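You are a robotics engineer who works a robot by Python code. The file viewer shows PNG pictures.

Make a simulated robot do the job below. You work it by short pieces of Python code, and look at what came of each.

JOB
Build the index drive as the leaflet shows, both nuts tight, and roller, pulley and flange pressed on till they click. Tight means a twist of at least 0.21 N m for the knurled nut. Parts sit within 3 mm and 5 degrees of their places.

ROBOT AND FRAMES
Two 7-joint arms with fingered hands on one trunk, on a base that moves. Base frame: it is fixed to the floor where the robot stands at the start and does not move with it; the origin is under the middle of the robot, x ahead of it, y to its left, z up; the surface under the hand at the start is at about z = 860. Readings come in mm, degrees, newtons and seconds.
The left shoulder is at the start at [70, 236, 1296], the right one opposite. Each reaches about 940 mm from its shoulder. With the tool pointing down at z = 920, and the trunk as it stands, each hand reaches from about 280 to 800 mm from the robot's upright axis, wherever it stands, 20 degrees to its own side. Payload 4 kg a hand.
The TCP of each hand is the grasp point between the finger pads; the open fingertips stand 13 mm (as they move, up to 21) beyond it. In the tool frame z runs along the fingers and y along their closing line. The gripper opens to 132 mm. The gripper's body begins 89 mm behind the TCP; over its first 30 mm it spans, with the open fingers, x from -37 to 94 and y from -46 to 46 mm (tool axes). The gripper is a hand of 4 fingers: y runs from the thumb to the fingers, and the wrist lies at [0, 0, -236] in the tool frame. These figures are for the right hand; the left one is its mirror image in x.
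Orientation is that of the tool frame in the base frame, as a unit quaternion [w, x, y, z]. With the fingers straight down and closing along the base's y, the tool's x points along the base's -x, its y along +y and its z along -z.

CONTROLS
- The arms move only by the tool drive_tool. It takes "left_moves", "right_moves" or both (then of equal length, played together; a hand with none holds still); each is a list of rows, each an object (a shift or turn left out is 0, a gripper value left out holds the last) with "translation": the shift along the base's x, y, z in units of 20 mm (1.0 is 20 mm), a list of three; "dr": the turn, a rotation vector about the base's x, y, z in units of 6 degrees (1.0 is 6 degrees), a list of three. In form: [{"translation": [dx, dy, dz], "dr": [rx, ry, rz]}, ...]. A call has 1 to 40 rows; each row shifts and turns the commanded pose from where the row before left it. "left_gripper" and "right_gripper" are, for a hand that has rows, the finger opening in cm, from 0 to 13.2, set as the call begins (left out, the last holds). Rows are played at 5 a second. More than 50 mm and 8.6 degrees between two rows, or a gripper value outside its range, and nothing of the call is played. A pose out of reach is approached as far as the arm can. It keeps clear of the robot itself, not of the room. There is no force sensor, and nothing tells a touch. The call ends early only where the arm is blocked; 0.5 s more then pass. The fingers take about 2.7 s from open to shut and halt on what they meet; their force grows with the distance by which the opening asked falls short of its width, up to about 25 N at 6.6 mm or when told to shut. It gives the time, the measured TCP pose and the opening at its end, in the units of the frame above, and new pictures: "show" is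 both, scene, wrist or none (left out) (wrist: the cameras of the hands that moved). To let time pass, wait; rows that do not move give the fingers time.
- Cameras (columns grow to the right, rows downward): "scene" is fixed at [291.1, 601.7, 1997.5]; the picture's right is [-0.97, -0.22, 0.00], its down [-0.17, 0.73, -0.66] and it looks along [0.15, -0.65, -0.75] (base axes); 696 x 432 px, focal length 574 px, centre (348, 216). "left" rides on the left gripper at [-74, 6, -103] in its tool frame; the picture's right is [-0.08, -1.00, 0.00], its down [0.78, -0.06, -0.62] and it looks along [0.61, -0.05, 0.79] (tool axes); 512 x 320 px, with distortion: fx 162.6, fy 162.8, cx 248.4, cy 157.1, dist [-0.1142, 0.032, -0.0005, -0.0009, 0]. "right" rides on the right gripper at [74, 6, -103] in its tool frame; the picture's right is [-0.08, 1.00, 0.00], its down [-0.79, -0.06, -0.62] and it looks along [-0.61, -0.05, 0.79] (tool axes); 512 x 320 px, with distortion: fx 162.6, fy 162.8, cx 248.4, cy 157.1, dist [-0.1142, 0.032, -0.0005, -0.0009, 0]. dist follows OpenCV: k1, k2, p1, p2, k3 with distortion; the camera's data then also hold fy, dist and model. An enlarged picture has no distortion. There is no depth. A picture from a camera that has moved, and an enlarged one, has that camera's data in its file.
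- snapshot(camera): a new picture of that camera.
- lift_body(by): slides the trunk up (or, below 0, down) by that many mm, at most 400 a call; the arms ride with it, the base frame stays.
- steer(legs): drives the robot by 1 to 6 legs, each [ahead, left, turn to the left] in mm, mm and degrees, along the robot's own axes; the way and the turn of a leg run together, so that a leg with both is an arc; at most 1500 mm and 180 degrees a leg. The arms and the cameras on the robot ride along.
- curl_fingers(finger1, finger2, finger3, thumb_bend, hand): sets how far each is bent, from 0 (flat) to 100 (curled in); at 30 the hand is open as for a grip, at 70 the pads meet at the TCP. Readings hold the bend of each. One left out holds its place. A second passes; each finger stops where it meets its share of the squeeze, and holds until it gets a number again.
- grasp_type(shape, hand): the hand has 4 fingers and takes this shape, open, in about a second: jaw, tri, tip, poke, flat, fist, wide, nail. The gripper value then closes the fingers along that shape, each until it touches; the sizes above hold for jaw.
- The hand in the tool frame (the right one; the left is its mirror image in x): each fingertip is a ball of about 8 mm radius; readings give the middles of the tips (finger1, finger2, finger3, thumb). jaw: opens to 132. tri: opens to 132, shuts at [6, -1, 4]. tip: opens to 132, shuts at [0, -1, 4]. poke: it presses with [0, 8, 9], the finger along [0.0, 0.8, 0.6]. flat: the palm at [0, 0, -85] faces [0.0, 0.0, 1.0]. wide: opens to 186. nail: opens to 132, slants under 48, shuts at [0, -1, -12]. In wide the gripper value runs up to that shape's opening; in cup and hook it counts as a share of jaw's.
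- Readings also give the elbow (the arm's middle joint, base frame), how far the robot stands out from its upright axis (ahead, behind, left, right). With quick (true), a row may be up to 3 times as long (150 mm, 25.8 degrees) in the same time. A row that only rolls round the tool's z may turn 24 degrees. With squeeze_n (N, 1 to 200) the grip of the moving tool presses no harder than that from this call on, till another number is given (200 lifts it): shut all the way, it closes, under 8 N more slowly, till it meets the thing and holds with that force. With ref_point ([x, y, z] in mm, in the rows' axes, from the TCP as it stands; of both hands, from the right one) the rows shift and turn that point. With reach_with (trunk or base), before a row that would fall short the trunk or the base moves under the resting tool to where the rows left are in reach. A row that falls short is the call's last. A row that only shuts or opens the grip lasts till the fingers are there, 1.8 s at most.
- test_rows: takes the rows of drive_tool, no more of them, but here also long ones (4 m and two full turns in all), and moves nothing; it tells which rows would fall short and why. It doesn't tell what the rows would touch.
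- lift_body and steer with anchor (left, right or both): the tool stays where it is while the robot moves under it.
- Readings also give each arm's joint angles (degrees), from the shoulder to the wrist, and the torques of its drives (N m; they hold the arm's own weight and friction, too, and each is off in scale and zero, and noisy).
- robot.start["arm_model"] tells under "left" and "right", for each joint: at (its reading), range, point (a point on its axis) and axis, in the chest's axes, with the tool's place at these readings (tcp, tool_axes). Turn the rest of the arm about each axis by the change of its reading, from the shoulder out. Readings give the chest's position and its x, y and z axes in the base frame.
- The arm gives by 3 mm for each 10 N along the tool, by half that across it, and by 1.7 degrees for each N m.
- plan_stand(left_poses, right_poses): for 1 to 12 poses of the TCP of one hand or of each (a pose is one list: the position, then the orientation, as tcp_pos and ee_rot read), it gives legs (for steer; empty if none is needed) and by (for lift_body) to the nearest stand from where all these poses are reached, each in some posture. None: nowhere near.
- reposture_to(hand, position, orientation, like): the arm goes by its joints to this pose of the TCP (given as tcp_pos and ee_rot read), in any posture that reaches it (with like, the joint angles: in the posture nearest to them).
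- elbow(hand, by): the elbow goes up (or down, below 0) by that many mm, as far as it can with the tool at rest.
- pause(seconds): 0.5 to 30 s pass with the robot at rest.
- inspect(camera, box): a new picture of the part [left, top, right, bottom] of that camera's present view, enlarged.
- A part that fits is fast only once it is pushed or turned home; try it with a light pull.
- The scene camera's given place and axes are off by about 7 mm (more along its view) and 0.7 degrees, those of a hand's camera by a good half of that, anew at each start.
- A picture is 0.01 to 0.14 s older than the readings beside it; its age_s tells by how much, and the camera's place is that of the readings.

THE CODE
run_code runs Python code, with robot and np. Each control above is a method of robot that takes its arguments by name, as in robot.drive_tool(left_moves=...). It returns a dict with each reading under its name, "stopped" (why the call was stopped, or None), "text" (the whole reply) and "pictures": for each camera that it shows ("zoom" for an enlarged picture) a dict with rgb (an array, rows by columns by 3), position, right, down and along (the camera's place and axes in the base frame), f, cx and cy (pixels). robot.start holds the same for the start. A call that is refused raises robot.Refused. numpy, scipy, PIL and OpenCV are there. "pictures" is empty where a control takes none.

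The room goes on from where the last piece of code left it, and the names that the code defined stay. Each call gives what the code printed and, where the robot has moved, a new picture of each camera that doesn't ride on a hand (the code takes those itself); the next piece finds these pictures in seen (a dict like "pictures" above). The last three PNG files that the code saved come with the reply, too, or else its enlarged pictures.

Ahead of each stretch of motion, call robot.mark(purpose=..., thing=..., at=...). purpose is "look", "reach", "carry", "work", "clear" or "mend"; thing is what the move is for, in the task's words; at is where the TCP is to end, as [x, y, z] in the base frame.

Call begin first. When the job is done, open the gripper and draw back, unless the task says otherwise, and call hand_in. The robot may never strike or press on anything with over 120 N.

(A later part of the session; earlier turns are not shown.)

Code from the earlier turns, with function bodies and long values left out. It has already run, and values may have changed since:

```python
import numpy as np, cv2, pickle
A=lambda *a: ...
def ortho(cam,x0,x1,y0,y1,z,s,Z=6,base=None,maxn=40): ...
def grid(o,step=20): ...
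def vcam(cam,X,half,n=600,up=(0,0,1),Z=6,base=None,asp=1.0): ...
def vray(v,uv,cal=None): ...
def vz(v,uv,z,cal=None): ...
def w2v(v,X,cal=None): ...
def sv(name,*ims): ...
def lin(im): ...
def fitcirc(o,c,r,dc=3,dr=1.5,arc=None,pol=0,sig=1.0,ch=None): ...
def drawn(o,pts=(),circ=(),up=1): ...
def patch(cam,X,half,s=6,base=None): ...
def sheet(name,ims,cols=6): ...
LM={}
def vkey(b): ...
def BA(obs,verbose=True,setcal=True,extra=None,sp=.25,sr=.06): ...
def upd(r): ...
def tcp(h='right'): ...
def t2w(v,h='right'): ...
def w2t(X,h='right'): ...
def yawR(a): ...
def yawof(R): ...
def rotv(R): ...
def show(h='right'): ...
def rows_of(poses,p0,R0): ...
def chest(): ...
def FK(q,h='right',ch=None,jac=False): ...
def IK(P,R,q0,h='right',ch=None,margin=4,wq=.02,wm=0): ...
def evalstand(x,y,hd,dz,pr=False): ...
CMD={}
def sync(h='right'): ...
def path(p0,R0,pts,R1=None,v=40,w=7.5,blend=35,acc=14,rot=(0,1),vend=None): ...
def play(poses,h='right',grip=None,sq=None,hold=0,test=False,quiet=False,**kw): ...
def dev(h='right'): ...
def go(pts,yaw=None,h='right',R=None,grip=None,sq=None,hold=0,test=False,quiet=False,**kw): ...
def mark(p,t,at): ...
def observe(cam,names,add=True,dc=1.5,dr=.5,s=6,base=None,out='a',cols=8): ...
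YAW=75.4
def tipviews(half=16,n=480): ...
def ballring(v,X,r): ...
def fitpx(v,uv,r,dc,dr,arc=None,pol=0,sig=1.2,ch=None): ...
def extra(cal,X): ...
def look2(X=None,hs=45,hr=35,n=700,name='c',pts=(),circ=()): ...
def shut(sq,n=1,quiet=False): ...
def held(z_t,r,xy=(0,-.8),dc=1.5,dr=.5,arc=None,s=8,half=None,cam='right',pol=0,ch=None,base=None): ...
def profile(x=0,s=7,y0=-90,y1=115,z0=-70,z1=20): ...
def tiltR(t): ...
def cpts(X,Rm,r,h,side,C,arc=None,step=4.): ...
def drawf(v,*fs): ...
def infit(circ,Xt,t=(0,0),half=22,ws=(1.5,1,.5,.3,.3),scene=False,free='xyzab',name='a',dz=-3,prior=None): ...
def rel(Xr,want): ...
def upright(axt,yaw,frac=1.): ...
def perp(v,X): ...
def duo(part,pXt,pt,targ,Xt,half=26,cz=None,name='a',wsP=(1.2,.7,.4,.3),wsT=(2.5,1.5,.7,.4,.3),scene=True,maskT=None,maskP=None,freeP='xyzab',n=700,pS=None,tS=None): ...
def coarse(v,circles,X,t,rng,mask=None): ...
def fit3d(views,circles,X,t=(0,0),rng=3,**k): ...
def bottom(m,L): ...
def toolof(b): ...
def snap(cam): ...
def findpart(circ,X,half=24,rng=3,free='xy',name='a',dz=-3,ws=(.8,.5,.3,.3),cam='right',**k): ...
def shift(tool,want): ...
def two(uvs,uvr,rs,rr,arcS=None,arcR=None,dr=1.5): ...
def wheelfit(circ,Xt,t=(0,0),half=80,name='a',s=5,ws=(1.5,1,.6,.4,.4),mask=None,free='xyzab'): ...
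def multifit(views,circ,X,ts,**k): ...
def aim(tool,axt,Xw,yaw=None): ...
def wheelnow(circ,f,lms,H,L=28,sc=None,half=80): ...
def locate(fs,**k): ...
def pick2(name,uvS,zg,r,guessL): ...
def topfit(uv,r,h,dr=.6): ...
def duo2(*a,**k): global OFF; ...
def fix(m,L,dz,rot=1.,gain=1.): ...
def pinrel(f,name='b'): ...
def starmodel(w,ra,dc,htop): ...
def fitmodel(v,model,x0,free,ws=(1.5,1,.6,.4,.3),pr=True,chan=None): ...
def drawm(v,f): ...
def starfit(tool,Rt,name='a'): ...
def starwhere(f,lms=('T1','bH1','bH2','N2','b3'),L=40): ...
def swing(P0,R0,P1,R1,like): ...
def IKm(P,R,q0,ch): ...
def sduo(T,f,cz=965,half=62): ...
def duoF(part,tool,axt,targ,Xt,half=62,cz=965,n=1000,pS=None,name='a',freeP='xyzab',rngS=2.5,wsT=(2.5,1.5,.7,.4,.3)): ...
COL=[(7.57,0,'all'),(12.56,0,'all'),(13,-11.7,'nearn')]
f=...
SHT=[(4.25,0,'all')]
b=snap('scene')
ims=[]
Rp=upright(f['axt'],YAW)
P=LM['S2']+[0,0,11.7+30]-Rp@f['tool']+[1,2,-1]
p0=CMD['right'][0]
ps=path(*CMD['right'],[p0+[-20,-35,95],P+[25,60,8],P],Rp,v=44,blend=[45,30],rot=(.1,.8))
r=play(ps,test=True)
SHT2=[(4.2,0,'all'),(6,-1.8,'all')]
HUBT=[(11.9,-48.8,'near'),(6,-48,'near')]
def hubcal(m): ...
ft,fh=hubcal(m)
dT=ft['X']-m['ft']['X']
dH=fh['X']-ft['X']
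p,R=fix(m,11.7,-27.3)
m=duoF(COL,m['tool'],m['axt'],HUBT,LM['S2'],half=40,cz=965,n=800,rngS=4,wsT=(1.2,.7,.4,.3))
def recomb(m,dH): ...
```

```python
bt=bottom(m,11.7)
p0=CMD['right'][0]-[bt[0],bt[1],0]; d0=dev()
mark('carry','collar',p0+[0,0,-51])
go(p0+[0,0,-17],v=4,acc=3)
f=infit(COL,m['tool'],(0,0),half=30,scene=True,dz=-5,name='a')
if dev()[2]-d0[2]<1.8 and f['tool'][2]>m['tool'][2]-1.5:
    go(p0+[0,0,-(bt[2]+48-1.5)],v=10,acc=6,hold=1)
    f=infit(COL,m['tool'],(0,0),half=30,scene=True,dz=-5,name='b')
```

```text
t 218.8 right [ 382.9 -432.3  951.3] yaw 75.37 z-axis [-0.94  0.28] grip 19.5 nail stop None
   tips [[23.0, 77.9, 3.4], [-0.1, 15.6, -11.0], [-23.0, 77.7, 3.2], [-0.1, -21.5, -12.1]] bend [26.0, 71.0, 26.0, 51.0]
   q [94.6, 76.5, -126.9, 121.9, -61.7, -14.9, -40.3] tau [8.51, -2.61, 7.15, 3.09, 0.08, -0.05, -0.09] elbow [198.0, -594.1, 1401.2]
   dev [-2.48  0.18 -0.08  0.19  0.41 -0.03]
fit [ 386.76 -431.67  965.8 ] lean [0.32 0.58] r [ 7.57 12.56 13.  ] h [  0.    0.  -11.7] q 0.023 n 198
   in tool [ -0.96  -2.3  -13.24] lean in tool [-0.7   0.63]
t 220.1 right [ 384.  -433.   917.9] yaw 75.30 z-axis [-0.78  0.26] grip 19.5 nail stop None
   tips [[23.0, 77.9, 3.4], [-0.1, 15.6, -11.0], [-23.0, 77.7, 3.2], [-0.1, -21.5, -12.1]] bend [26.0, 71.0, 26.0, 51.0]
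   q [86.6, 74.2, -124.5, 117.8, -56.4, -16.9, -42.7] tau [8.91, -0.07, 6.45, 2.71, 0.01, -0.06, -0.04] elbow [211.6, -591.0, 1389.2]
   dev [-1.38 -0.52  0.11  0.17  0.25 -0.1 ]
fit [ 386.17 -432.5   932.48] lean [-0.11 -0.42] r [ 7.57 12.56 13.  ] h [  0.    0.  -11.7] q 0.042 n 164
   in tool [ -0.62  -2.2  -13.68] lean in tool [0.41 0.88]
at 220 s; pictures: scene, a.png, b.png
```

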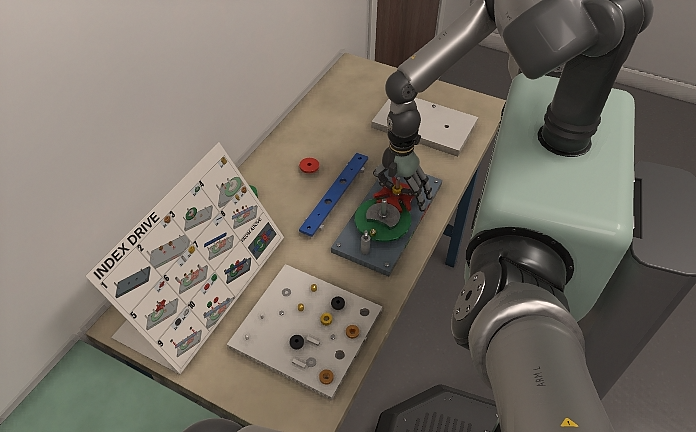

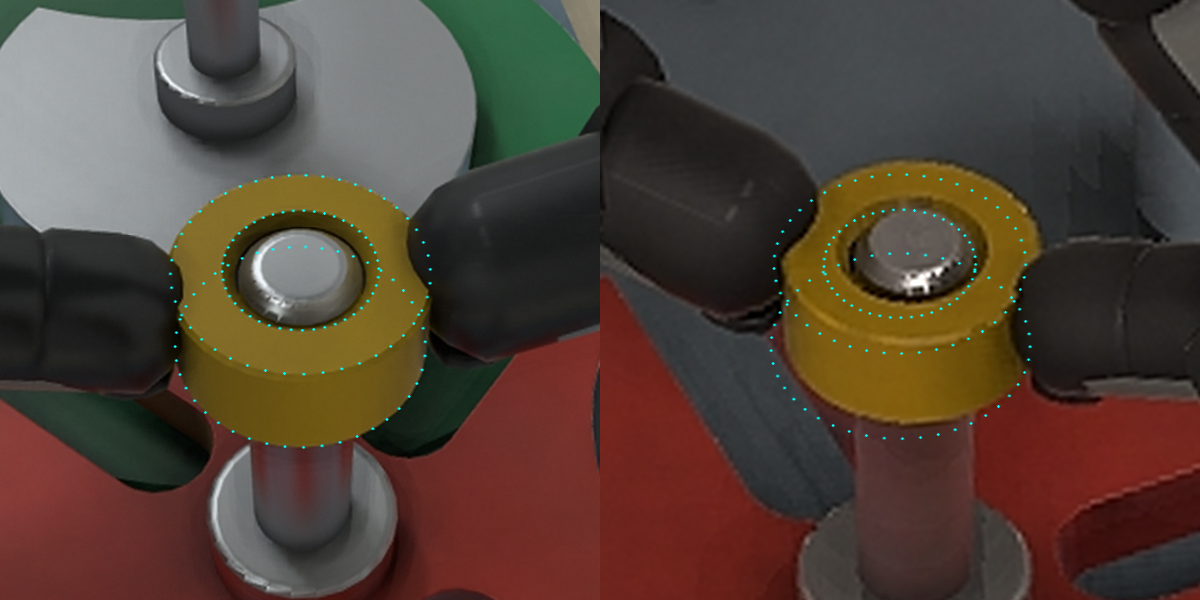

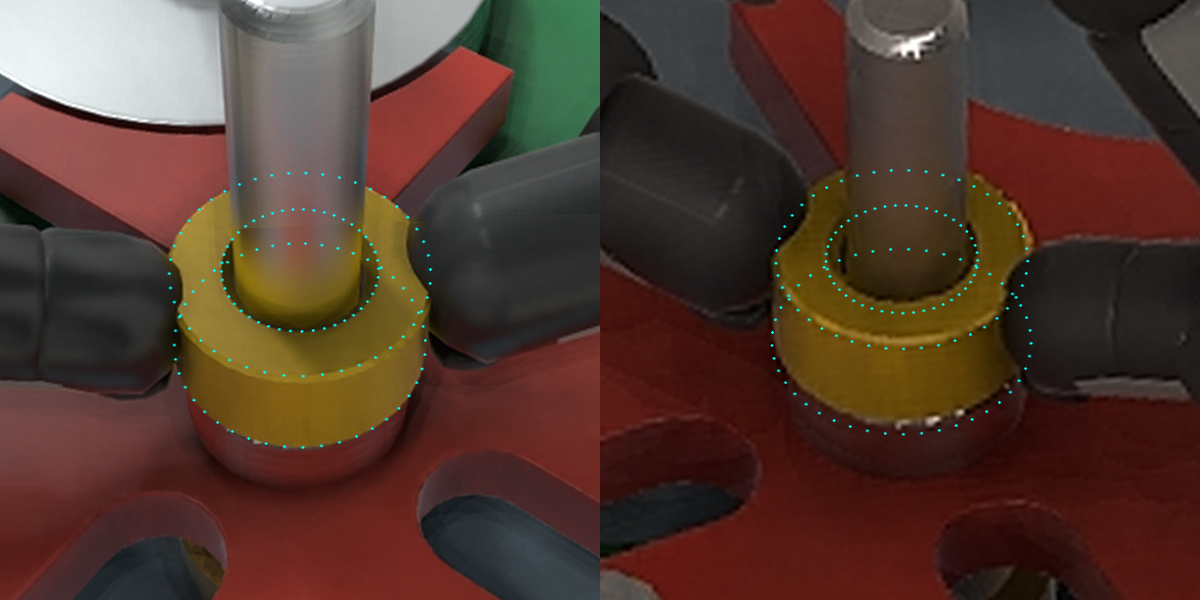

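```python
p0=CMD['right'][0].copy()
mark('clear','collar',p0+[0,0,70])
play([],grip=40,hold=3,quiet=True)
H=A(479.4+.5,-42.8+2.5,908)
ps=path(*CMD['right'],[p0+[0,0,78],H+[-15,-60,75],H],yawR(110),v=46,blend=[18,45],rot=(.2,.9))
r=play(ps,test=True)
print(np.round([p for p,R in ps]))
if 'every row' in r['text']:
    mark('reach','collar',[H[0],H[1],873])
    play(ps,hold=1)
    g=findpart(COL,LM['C2']+[0,2,0],half=24,rng=5,free='xyz',dz=-5)
    a,b=look2(LM['C2'],hs=110,hr=70)
```

```text
15 every row is in reach
right fingertips at the last pose, as now bent (base frame): [[391.0, -97.0, 920.0], [453.0, -50.0, 919.0], [375.0, -53.0, 920.0], [507.0, -30.0, 920.0]]
[[ 385. -432.  924.]
 [ 385. -432.  944.]
 [ 385. -432.  977.]
 [ 393. -402.  995.]
 [ 403. -361.  993.]
 [ 413. -319.  991.]
 [ 423. -277.  990.]
 [ 433. -235.  988.]
 [ 443. -193.  987.]
 [ 453. -152.  985.]
 [ 462. -111.  978.]
 [ 471.  -77.  953.]
 [ 476.  -56.  928.]
 [ 479.  -44.  913.]
 [ 480.  -40.  908.]]
t 225.5 right [479.4 -39.5 908.1] yaw 109.95 z-axis [ 0.03 -0.16] grip 39.7 nail stop None
   tips [[23.0, 102.5, -11.9], [-0.2, 27.6, -11.0], [-22.6, 102.3, -11.7], [-0.2, -30.8, -12.3]] bend [1.0, 62.0, 2.0, 43.0]
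   q [80.8, 5.3, -115.8, 97.7, -64.7, -12.8, -24.3] tau [16.41, -2.73, 8.84, 1.96, -0.03, -0.07, 0.05] elbow [471.5, -294.2, 1348.2]
   dev [-0.5   0.8   0.1  -0.16 -0.03 -0.05]
fit [478.23 -41.7  888.18] lean [0. 0.] r [ 7.57 12.56 13.  ] h [  0.    0.  -11.7] q 0.031 n 187
   in tool [ 0.82  0.62 21.57] tcp [478.47 -40.62 909.75] cmd [479.9 -40.3 908. ]
at 226 s; pictures: scene, a.png, c.png
```

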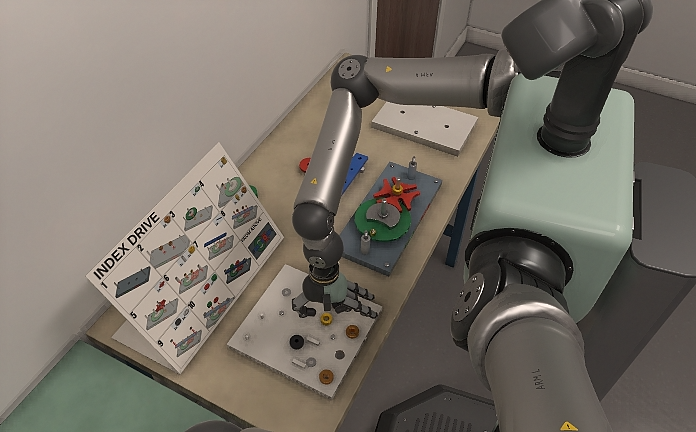

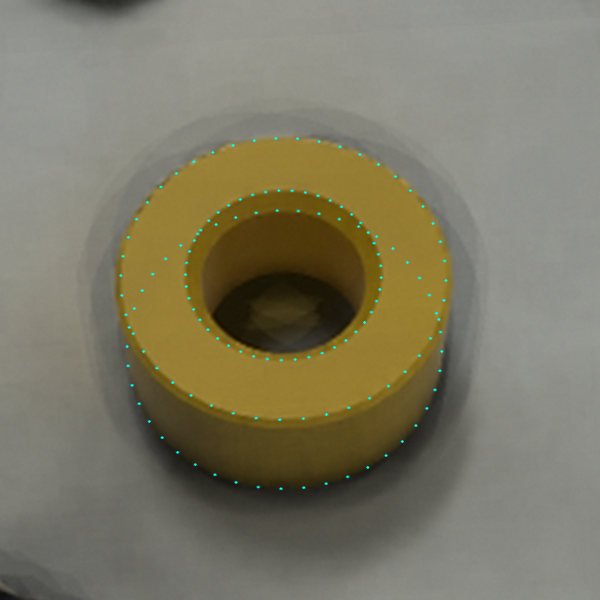

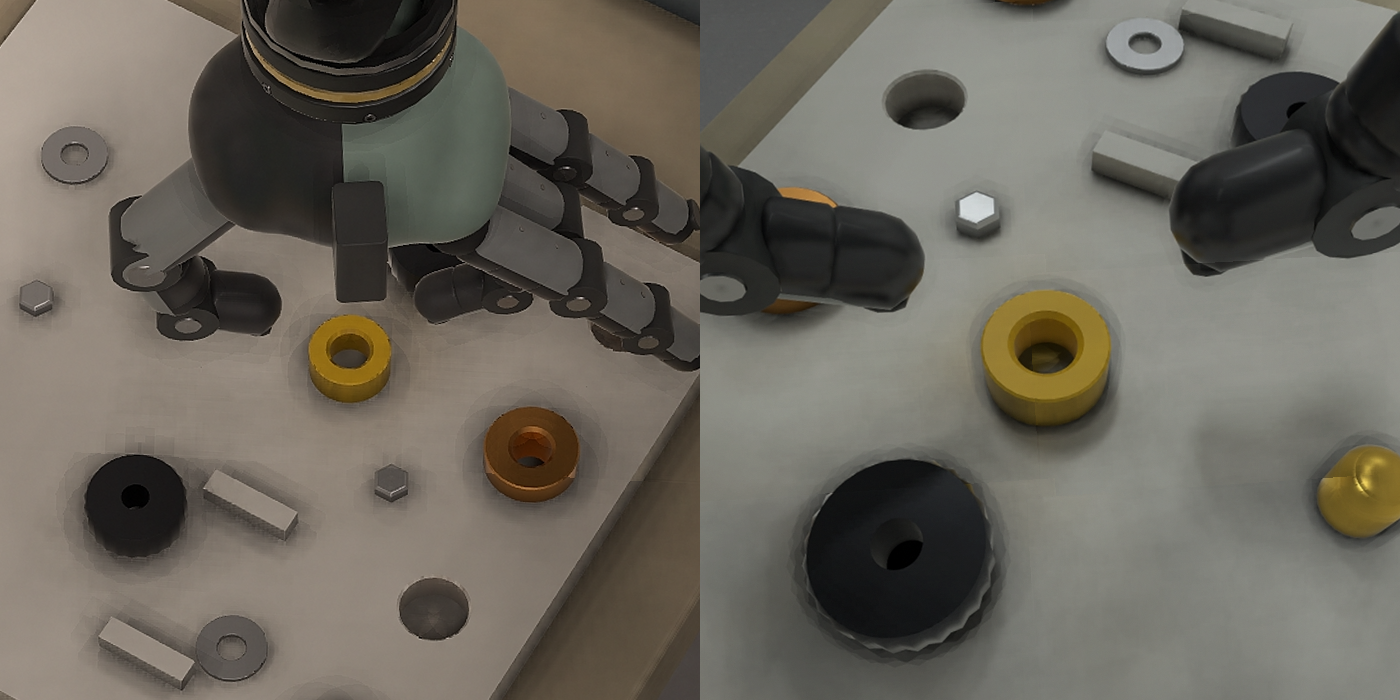

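```python
d=shift(g['tool'],(0,-.8)); p=CMD['right'][0]+d
go([p+[0,0,-12],A(p[0],p[1],873.3)],v=12,acc=6,blend=8,hold=1)
g=findpart(COL,g['X'],half=24,rng=3,free='xyz',dz=-5)
if abs(g['tool'][0])<1.6 and abs(g['tool'][1]+.8)<2.2:
    shut(8,4)
    p=CMD['right'][0].copy()
    mark('carry','collar',LM['S1']+[0,0,30])
    play([(p+[0,0,z],CMD['right'][1]) for z in (1.5,3.2,5.2,9,15,21,24,24)])
    f=infit(COL,g['tool'],(0,0),half=24,scene=False,dz=-5,name='b')
```

```text
t 227.0 right [477.9 -40.3 874.7] yaw 109.95 z-axis [ 0.19 -0.13] grip 39.7 nail stop None
   tips [[23.0, 102.5, -11.9], [-0.2, 27.6, -11.0], [-22.6, 102.3, -11.7], [-0.2, -30.8, -12.3]] bend [1.0, 62.0, 2.0, 43.0]
   q [77.3, 4.6, -118.1, 93.6, -61.6, -14.7, -27.4] tau [15.99, -1.43, 7.62, 2.94, -0.05, 0.04, 0.01] elbow [465.5, -287.7, 1325.0]
   dev [-0.95  1.26  1.4  -0.13 -0.19 -0.05]
fit [479.26 -41.59 887.08] lean [0. 0.] r [ 7.57 12.56 13.  ] h [  0.    0.  -11.7] q 0.035 n 172
   in tool [  0.21  -1.33 -12.71] tcp [477.97 -41.9  874.37] cmd [478.85 -41.56 873.3 ]
t 229.3 right [475.5 -40.3 875.4] yaw 110.04 z-axis [-0.68 -0.37] grip 20.2 nail stop None
   tips [[23.0, 95.1, -4.4], [0.0, 17.1, -9.9], [-23.0, 94.6, -6.6], [0.2, -21.3, -12.4]] bend [8.0, 71.0, 8.0, 51.0]
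   q [77.4, 4.3, -117.9, 93.1, -62.2, -13.5, -27.5] tau [17.08, -3.01, 7.84, 0.26, 0.67, -1.22, 0.01] elbow [462.3, -287.3, 1323.8]
   dev [-3.35  1.26  2.1  -0.37  0.68  0.04]
t 231.7 right [477.9 -40.9 896.7] yaw 109.95 z-axis [ 0.19 -0.13] grip 20.2 nail stop None
   tips [[23.3, 89.2, -1.1], [0.0, 17.1, -9.9], [-22.7, 89.0, -0.9], [0.2, -21.3, -12.4]] bend [14.0, 71.0, 14.0, 51.0]
   q [79.5, 5.4, -116.3, 96.7, -63.9, -13.8, -25.3] tau [17.07, -1.22, 8.4, 2.16, -0.1, 0.09, -0.07] elbow [468.2, -292.9, 1339.5]
   dev [-0.95  0.66 -0.6  -0.13 -0.19 -0.05]
fit [479.54 -40.95 912.18] lean [-1.29 -0.56] r [ 7.57 12.56 13.  ] h [  0.    0.  -11.7] q 0.044 n 187
   in tool [  1.05  -1.83 -13.79] lean in tool [0.26 1.32]
at 232 s; pictures: scene, a.png, b.png
```

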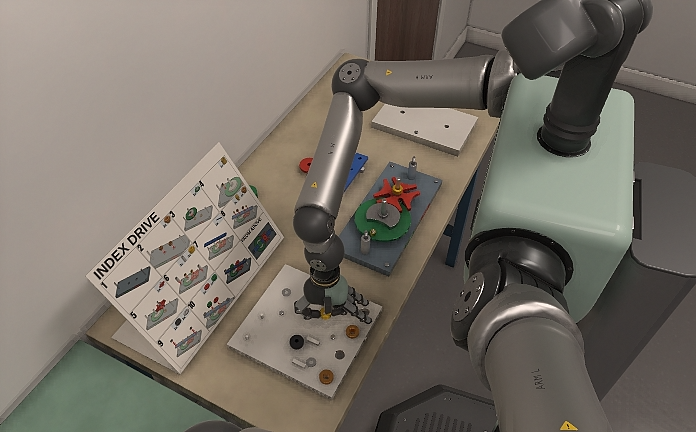

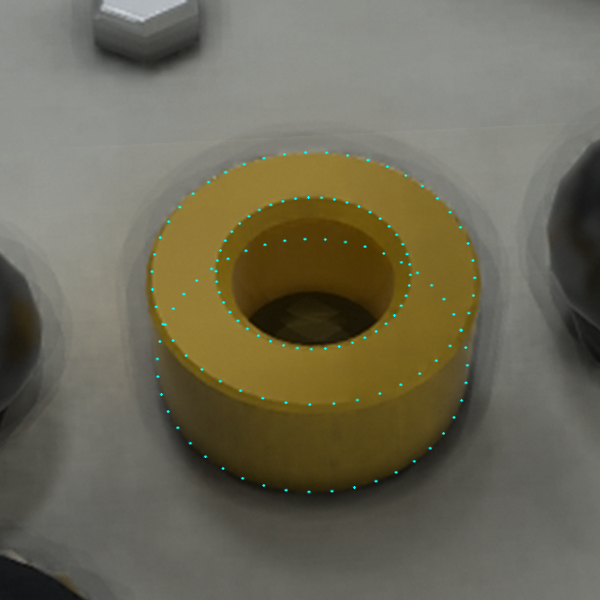

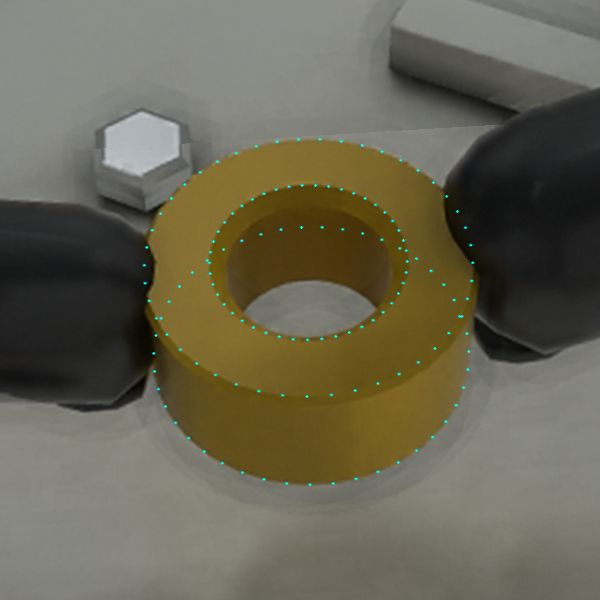

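```python
Rp=upright(f['axt'],YAW)
P=LM['S1']+[0,0,11.7+30]-Rp@f['tool']+[1.5,1.5,-1]
p0=CMD['right'][0]
ps=path(*CMD['right'],[p0+[-8,-35,92],P+[12,55,6],P],Rp,v=44,blend=[45,30],rot=(.1,.8))
r=play(ps,test=True)
if 'every row' in r['text']:
    mark('carry','collar',P)
    play(ps,hold=1)
    m=duoF(COL,f['tool'],f['axt'],SHT2,LM['S1'],half=36,cz=984,n=800,rngS=4,wsT=(1.2,.7,.4,.3),name='b'); print('bottom',bottom(m,11.7))
    ft,fh=hubcal(m); dH=fh['X']-ft['X']; print(dH)
    if np.hypot(*bottom(m,11.7)[:2])<4 and abs(bottom(m,11.7)[2]-30)<3:
        p,R=fix(m,11.7,-bottom(m,11.7)[2]+3.5)
        go([p+[0,0,12],p],R=R,v=10,acc=6,blend=6,hold=1)
        m=duoF(COL,m['tool'],m['axt'],HUBT,LM['S1'],half=40,cz=965,n=800,rngS=4,wsT=(1.2,.7,.4,.3))
        recomb(m,dH); print('bottom',bottom(m,11.7))
```

```text
12 every row is in reach
right fingertips at the last pose, as now bent (base frame): [[314.0, -346.0, 998.0], [390.0, -342.0, 1006.0], [326.0, -302.0, 998.0], [428.0, -352.0, 1008.0]]
t 234.5 right [ 406.2 -348.2  995.6] yaw 75.36 z-axis [-1.08 -0.11] grip 19.8 nail stop None
   tips [[23.3, 89.2, -1.1], [-0.5, 15.7, -10.6], [-22.7, 89.0, -0.9], [0.0, -22.2, -12.1]] bend [14.0, 71.0, 14.0, 51.0]
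   q [94.7, 63.7, -119.9, 129.1, -68.9, -13.3, -19.1] tau [10.93, -2.91, 7.07, 1.9, -0.14, -0.08, 0.02] elbow [277.4, -572.9, 1417.9]
   dev [-0.93 -1.08  0.64 -0.19 -0.27 -0.03]
 hand part  fit [ 408.57 -349.68 1007.59] lean [ 1.42 -0.28] r [ 7.57 12.56 13.  ] h [  0.    0.  -11.7] q 0.037 n 175
 hand targetfit [ 408.09 -350.52  966.94] lean [0. 0.] r [4.2 6. ] h [ 0.  -1.8] q 0.071 n 149
 scene part fit [ 407.58 -352.36 1008.65] lean [ 1.42 -0.28] r [ 7.57 12.56 13.  ] h [  0.    0.  -11.7] q 0.066 n 177
 D hand [ 0.48  0.84 40.65] scene [ 0.12 -2.23 40.65] both [-0.09 -0.47 42.47] lean [ 1.42 -0.28] tool [  1.4   -2.56 -13.74]
bottom [-0.38 -0.42 30.77]
fit [ 408.09 -350.52  966.94] lean [0. 0.] r [4.2 6. ] h [ 0.  -1.8] q 0.071 n 149
fit [ 408.69 -349.95  966.94] lean [0. 0.] r [11.9  6. ] h [-48.8 -48. ] q 0.122 n 67
[0.6  0.57 0.  ]
t 235.9 right [ 405.7 -346.7  966.7] yaw 75.21 z-axis [ 0.19 -0.43] grip 19.8 nail stop None
   tips [[23.3, 89.2, -1.1], [-0.5, 15.7, -10.6], [-22.7, 89.0, -0.9], [0.0, -22.2, -12.1]] bend [14.0, 71.0, 14.0, 51.0]
   q [90.6, 62.9, -120.9, 127.3, -65.0, -18.1, -20.8] tau [10.43, -1.47, 6.47, 2.09, 0.08, -0.08, -0.06] elbow [281.5, -572.8, 1402.7]
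   dev [-1.86  0.01 -0.92 -0.24 -0.11 -0.19]
 hand part  fit [ 407.43 -349.66  982.95] lean [-0.12  0.01] r [ 7.57 12.56 13.  ] h [  0.    0.  -11.7] q 0.033 n 179
 hand targetfit [ 407.36 -351.66  969.5 ] lean [0. 0.] r [11.9  6. ] h [-48.8 -48. ] q 0.066 n 45
 scene part fit [ 407.5  -352.06  981.44] lean [-0.12  0.01] r [ 7.57 12.56 13.  ] h [  0.    0.  -11.7] q 0.062 n 182
 D hand [ 0.07  2.   13.44] scene [ 0.05 -1.93 13.44] both [-0.46  0.34 15.76] lean [-0.12  0.01] tool [  1.45  -2.53 -13.79]
bottom [-0.24  0.62  4.46]
at 236 s; pictures: scene, b.png, a.png
```

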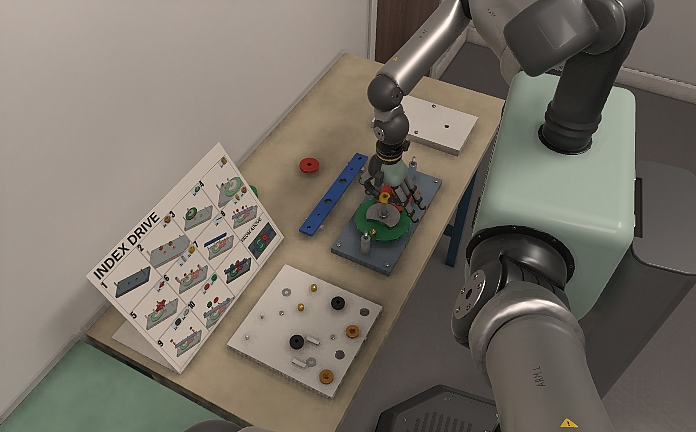

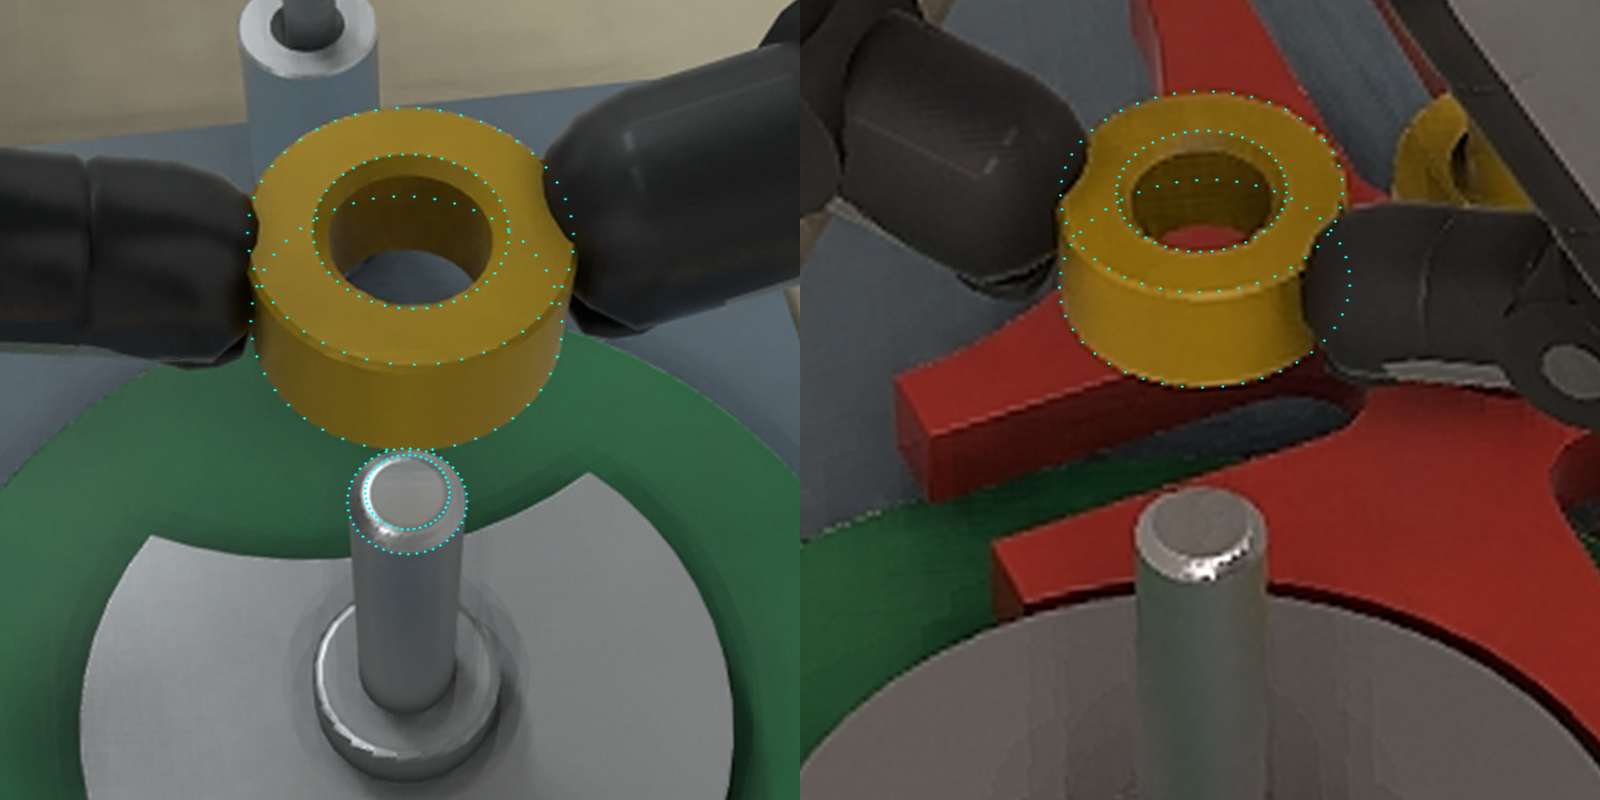

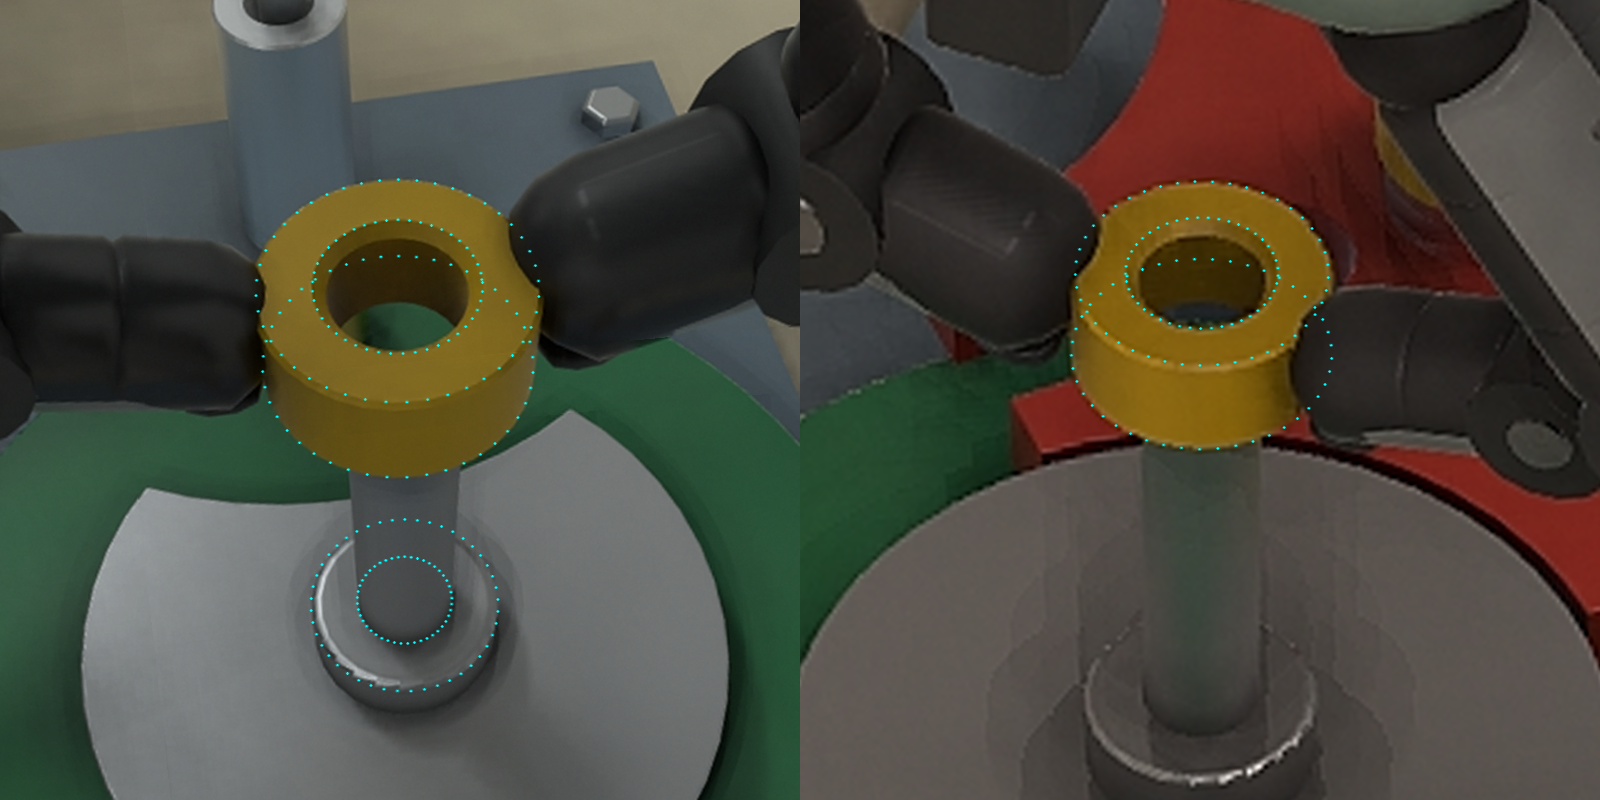

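```python
bt=bottom(m,11.7)
p0=CMD['right'][0]-[bt[0],bt[1]*.7,0]; d0=dev()
mark('carry','collar',p0+[0,0,-51])
go(p0+[0,0,-17],v=4,acc=3)
f=infit(COL,m['tool'],(0,0),half=30,scene=True,dz=-5,name='a')
if dev()[2]-d0[2]<2.2 and f['tool'][2]>m['tool'][2]-1.5:
    go(p0+[0,0,-(bt[2]+48-1.8)],v=10,acc=6,hold=1)
    f=infit(COL,m['tool'],(0,0),half=30,scene=True,dz=-5,name='b')
# the bridge as it lies
v1=vcam('scene',(LM['bT1']+LM['bT2'])/2,150,1100,asp=.9); sv('c',v1)
```

```text
t 237.6 right [ 406.9 -347.4  951.7] yaw 75.14 z-axis [ 0.19 -0.43] grip 19.3 nail stop None
   tips [[23.3, 89.2, -1.1], [-0.5, 15.7, -10.6], [-22.7, 89.0, -0.9], [0.0, -22.2, -12.1]] bend [14.0, 71.0, 14.0, 51.0]
   q [88.1, 62.1, -121.4, 125.2, -62.6, -19.6, -22.6] tau [10.87, -1.23, 6.3, 2.48, -0.02, -0.12, -0.05] elbow [282.0, -565.5, 1396.5]
   dev [-0.9  -0.25  1.08 -0.24 -0.11 -0.26]
fit [ 407.74 -347.89  964.49] lean [-0.11  0.54] r [ 7.57 12.56 13.  ] h [  0.    0.  -11.7] q 0.040 n 189
   in tool [  1.04  -2.69 -13.29] lean in tool [-0.14 -0.02]
t 238.8 right [ 406.1 -346.7  916.8] yaw 75.21 z-axis [ 0.19 -0.43] grip 19.3 nail stop None
   tips [[23.3, 89.2, -1.1], [-0.5, 15.7, -10.6], [-22.7, 89.0, -0.9], [0.0, -22.2, -12.1]] bend [14.0, 71.0, 14.0, 51.0]
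   q [83.3, 60.1, -122.2, 120.9, -57.9, -22.0, -25.7] tau [11.47, 0.21, 6.32, 3.22, 0.11, -0.12, -0.07] elbow [292.0, -560.0, 1379.4]
   dev [-1.7   0.45 -0.17 -0.24 -0.11 -0.19]
fit [ 407.37 -349.35  931.46] lean [-0.53 -4.  ] r [ 7.57 12.56 13.  ] h [  0.    0.  -11.7] q 0.064 n 133
   in tool [  1.84  -2.59 -13.94] lean in tool [ 4.33 -0.68]
at 239 s; pictures: scene, a.png, b.png, c.png
```

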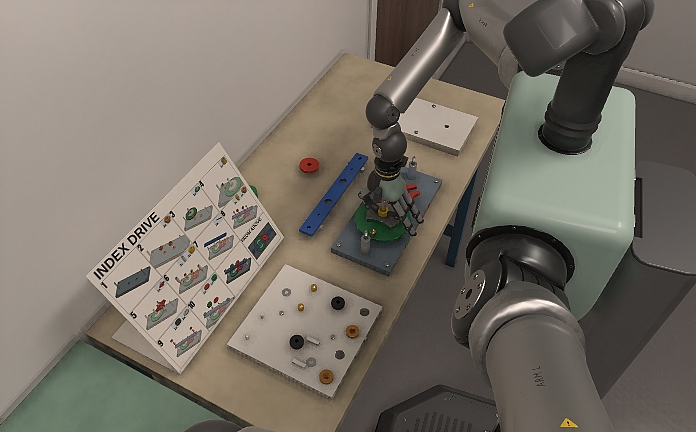

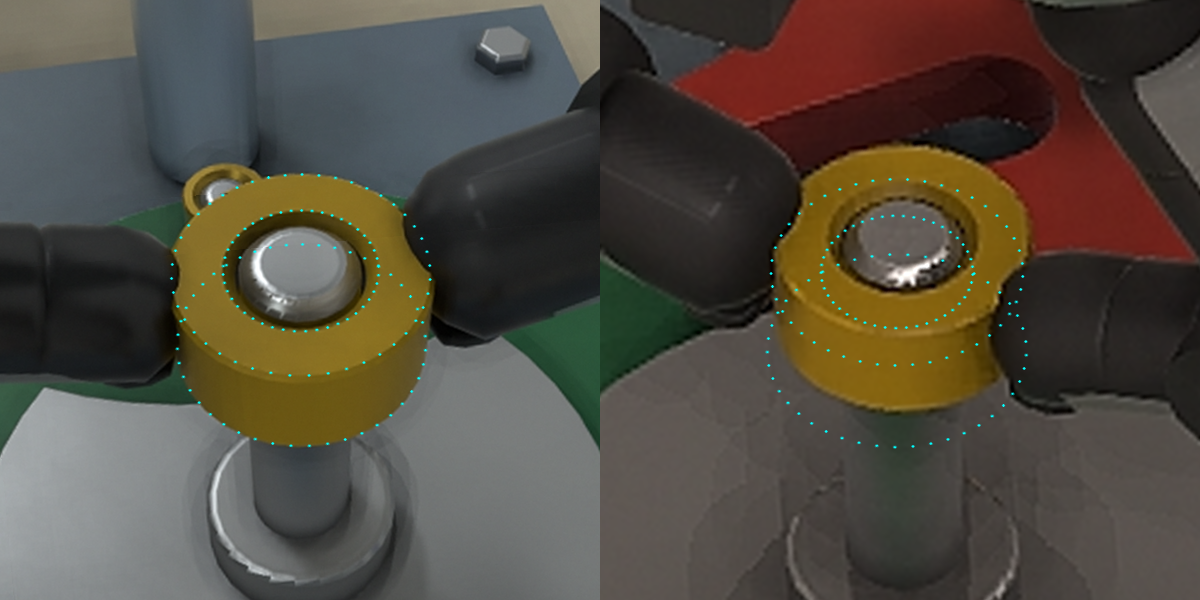

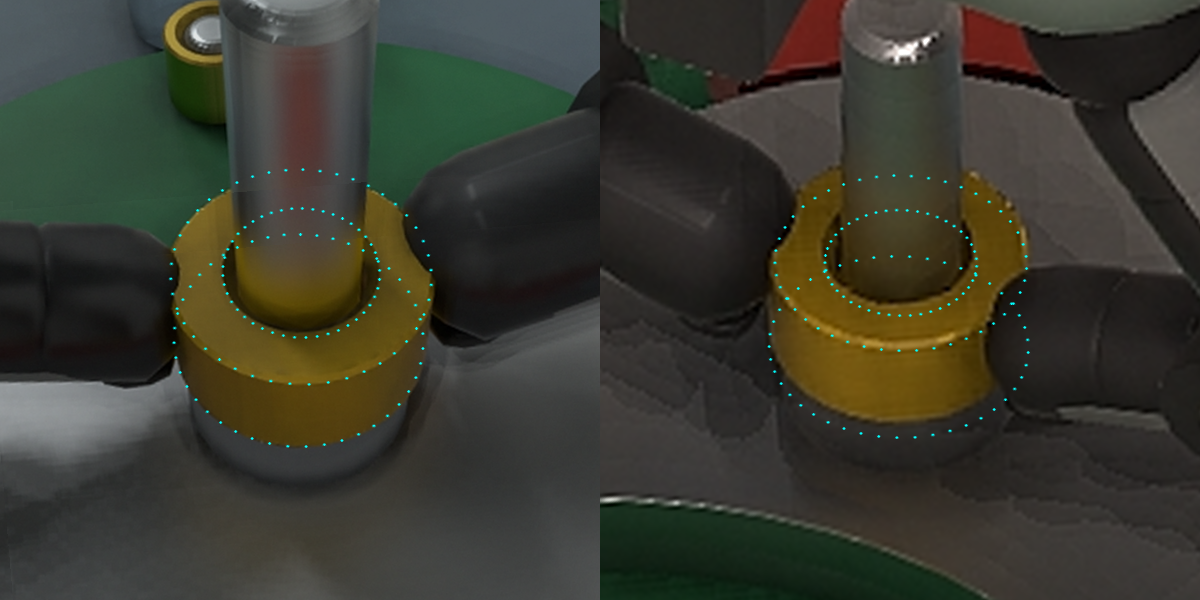

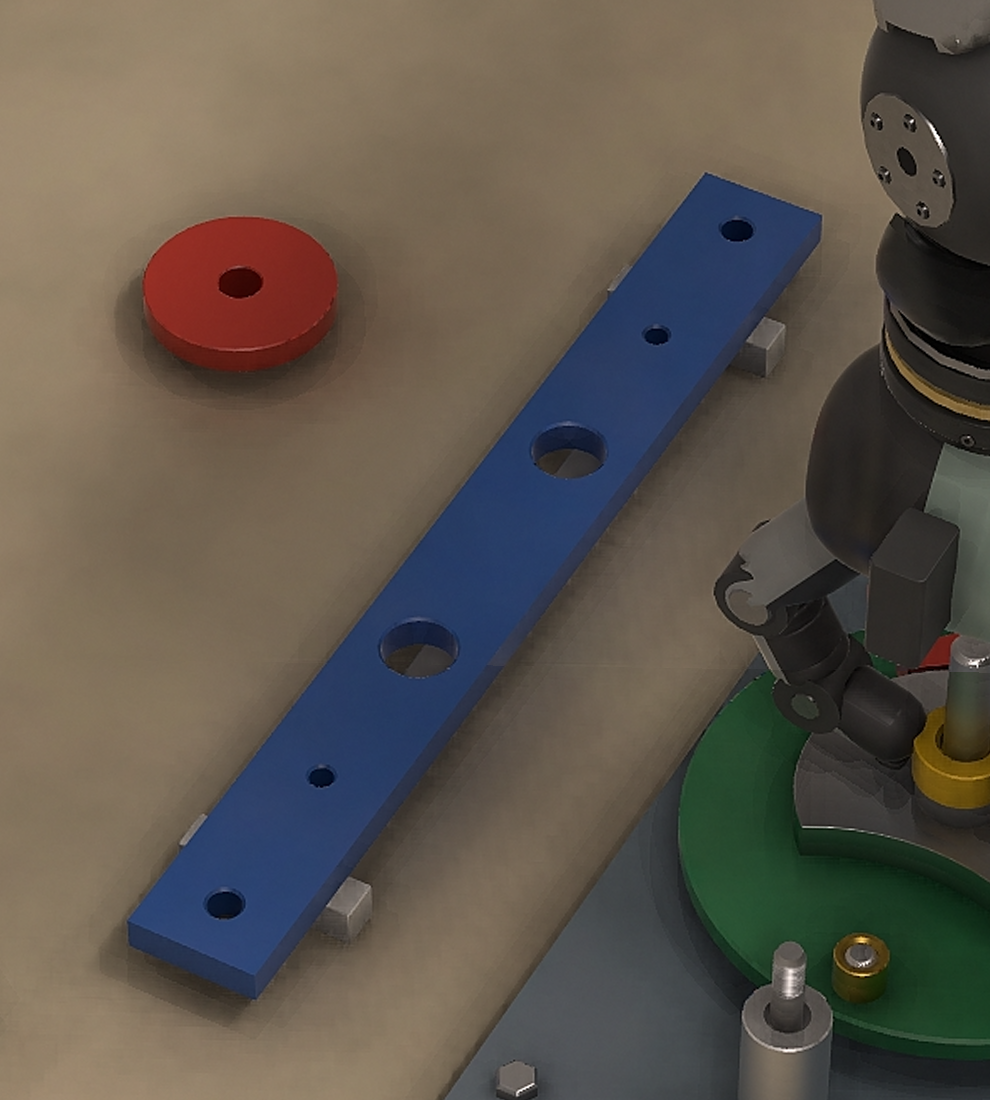

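```python
p0=CMD['right'][0].copy()
mark('clear','collar',p0+[0,0,70])
play([],grip=40,hold=3,quiet=True)
BC=(LM['bT1']+LM['bT2'])/2
H=A(BC[0]+1,BC[1]+2,950)
ps=path(*CMD['right'],[p0+[0,0,72],H+[-25,15,35],H],yawR(75.3),v=40,blend=[14,35])
r=play(ps,test=True)
print(np.round([p for p,R in ps]))
if 'every row' in r['text']:
    mark('reach','bridge',[H[0],H[1],888])
    play(ps)
    upd(robot.grasp_type(shape='jaw',hand='right')); show()
    go(H+[0,0,-35],grip=54,v=6,acc=3,hold=1)
    b=snap('right'); o=ortho('right',BC[0]-90,BC[0]+90,BC[1]-80,BC[1]+170,882,4,base=b); sv('a',grid(o))
    a,b=look2(BC,hs=110,hr=70)
```

```text
9 every row is in reach
right fingertips at the last pose, as now bent (base frame): [[446.0, -427.0, 962.0], [523.0, -423.0, 961.0], [456.0, -382.0, 962.0], [579.0, -438.0, 962.0]]
[[ 408. -347.  924.]
 [ 408. -347.  945.]
 [ 408. -347.  980.]
 [ 439. -365.  988.]
 [ 474. -385.  987.]
 [ 508. -405.  985.]
 [ 535. -421.  970.]
 [ 548. -429.  955.]
 [ 552. -431.  950.]]
t 243.2 right [ 550.3 -431.2  948.8] yaw 75.21 z-axis [0. 0.] grip 39.8 nail stop None
   tips [[22.7, 101.5, -12.0], [0.7, 26.8, -11.3], [-23.7, 103.0, -12.2], [-0.9, -30.3, -12.1]] bend [1.0, 62.0, 0.0, 44.0]
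   q [89.5, 53.9, -119.0, 92.6, -60.5, -1.5, -42.9] tau [16.21, -0.81, 7.83, 0.54, -0.18, -0.15, -0.03] elbow [324.8, -538.3, 1401.9]
   dev [-1.28 -0.23 -1.2  -0.   -0.   -0.09]
t 244.1 right [ 550.3 -431.4  948.9] yaw 75.21 z-axis [0. 0.] grip 130.8 jaw stop None
   tips [[22.9, 75.3, 4.5], [0.0, 71.2, 6.0], [-22.8, 75.5, 5.1], [-0.1, -73.8, 4.9]] bend [29.0, 32.0, 30.0, 32.0]
   q [89.6, 54.0, -119.0, 92.6, -60.5, -1.5, -42.9] tau [16.31, -1.06, 8.21, 0.12, -0.03, -0.12, -0.03] elbow [324.8, -538.3, 1401.9]
t 246.4 right [ 550.2 -430.9  914.9] yaw 75.21 z-axis [0. 0.] grip 53.2 jaw stop None
   tips [[22.8, 32.8, 5.2], [0.1, 32.6, 4.9], [-23.0, 33.4, 4.8], [0.0, -37.2, 3.0]] bend [55.0, 55.0, 55.0, 53.0]
   q [85.2, 51.9, -119.4, 88.8, -56.6, -2.3, -44.2] tau [16.27, 0.38, 7.95, 0.85, -0.04, -0.06, 0.0] elbow [335.9, -533.8, 1387.2]
   dev [-1.38  0.07 -0.1  -0.   -0.   -0.09]
at 246 s; pictures: scene, a.png, c.png
```

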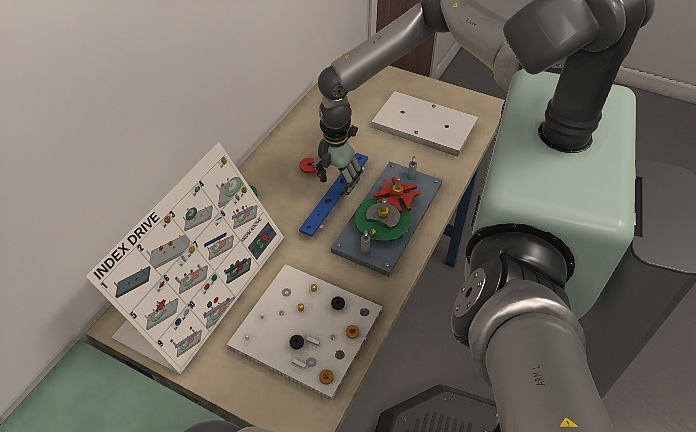

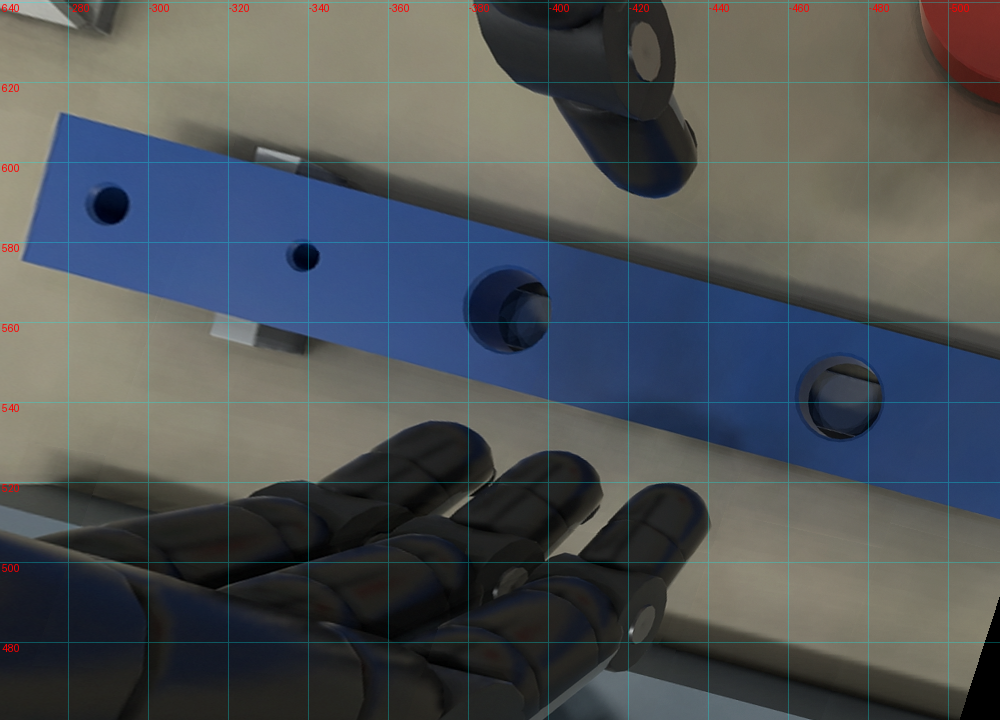

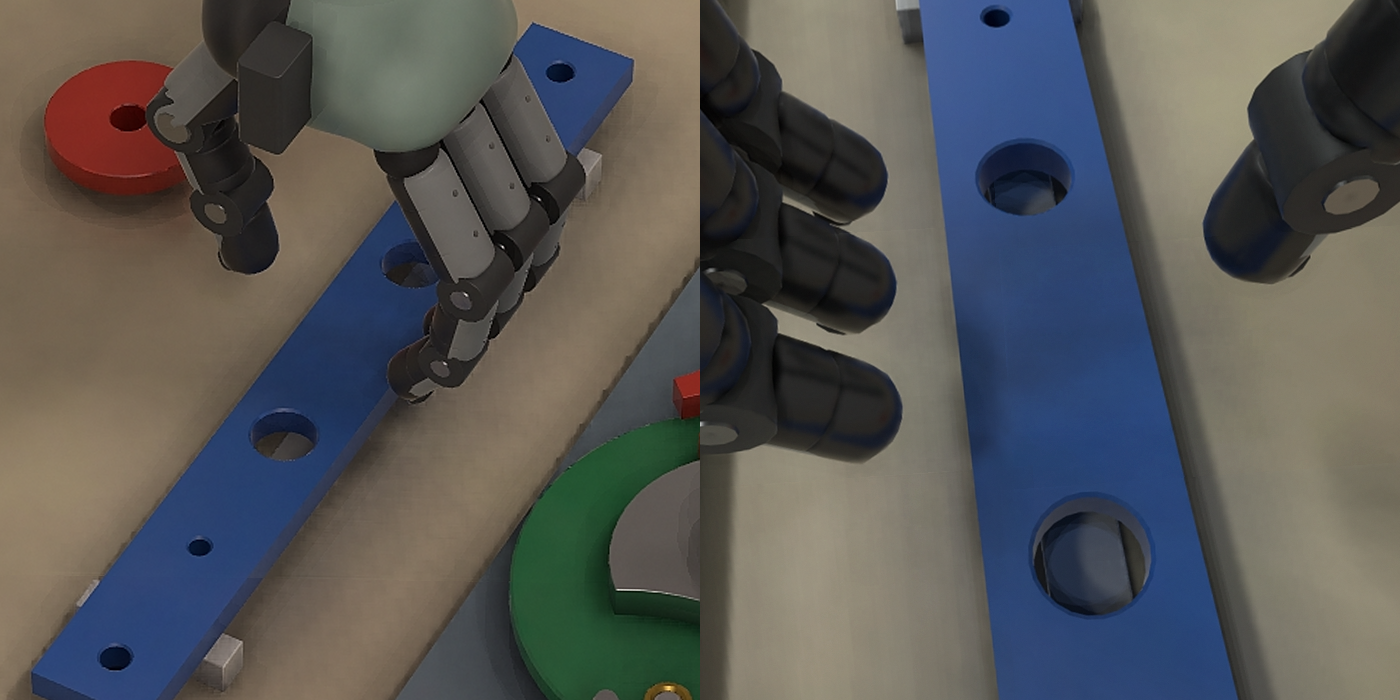

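```python
def bridgemodel(w,rH,rO,rT,L,lo=-170,hi=170):
    P=[];T=[]
    for s in (-1,1):
        x=np.arange(-L+3,L-2,3.); P.append(np.stack([x,0*x+s*w,0*x],-1)); T.append(np.tile(A(1,0,0),(len(x),1))); 
        y=np.linspace(-15,15,11); P.append(np.stack([0*y+s*L,y,0*y],-1)); T.append(np.tile(A(0,1,0),(len(y),1)))
        for c,r,st in ((42.5,rH,8),(95,rO,20),(145,rT,12)):
            a=np.radians(np.arange(0,360,st)); P.append(np.stack([s*c+r*np.cos(a),r*np.sin(a),0*a],-1)); T.append(np.stack([-np.sin(a),np.cos(a),0*a],-1))
    return np.vstack(P),np.vstack(T)
_bm=bridgemodel
def bridgemodel(w,rH,rO,rT,L):
    P,T=_bm(w,rH,rO,rT,163.); P=P.copy(); e=abs(abs(P[:,0])-163)<1e-6; P[e,0]=np.sign(P[e,0])*L; return P,T
b=snap('right'); oh=ortho('right',BC[0]-50,BC[0]+70,BC[1]-85,BC[1]+175,882,6,base=b)
fb=fitmodel(oh,bridgemodel,[BC[0]+1.5,BC[1]+2.5,882,0,0,75.3,19,10.9,4,5.3,163],[0,1,5],ws=(2.5,1.5,1))
fb=fitmodel(oh,bridgemodel,fb['x'],[0,1,2,5,6,7,8,9,10],ws=(1,.6,.4,.3))
print('tool',w2t(fb['X']))
os_=ortho('scene',BC[0]-70,BC[0]+70,BC[1]-175,BC[1]+175,882,4)
fs_=fitmodel(os_,bridgemodel,np.r_[BC,0,0,75.3,fb['x'][6:]],[0,1,5],ws=(1.5,1,.6,.4))
sv('a',drawm(oh,fb)); sv('b',drawm(os_,fs_))
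```

```text
model [ 552.22 -431.14  882.      0.      0.     75.18   19.     10.9     4.      5.3   163.  ] q 0.270 n 100
model [ 552.25 -431.39  882.12    0.      0.     75.2    19.18   10.75    3.25    4.47  163.16] q 0.050 n 234
tool [-0.15 -2.05 34.99]
model [ 550.7  -433.42  882.11    0.      0.     75.2    19.18   10.75    3.25    4.47  163.16] q 0.104 n 152
at 246 s; pictures: a.png, b.png
```

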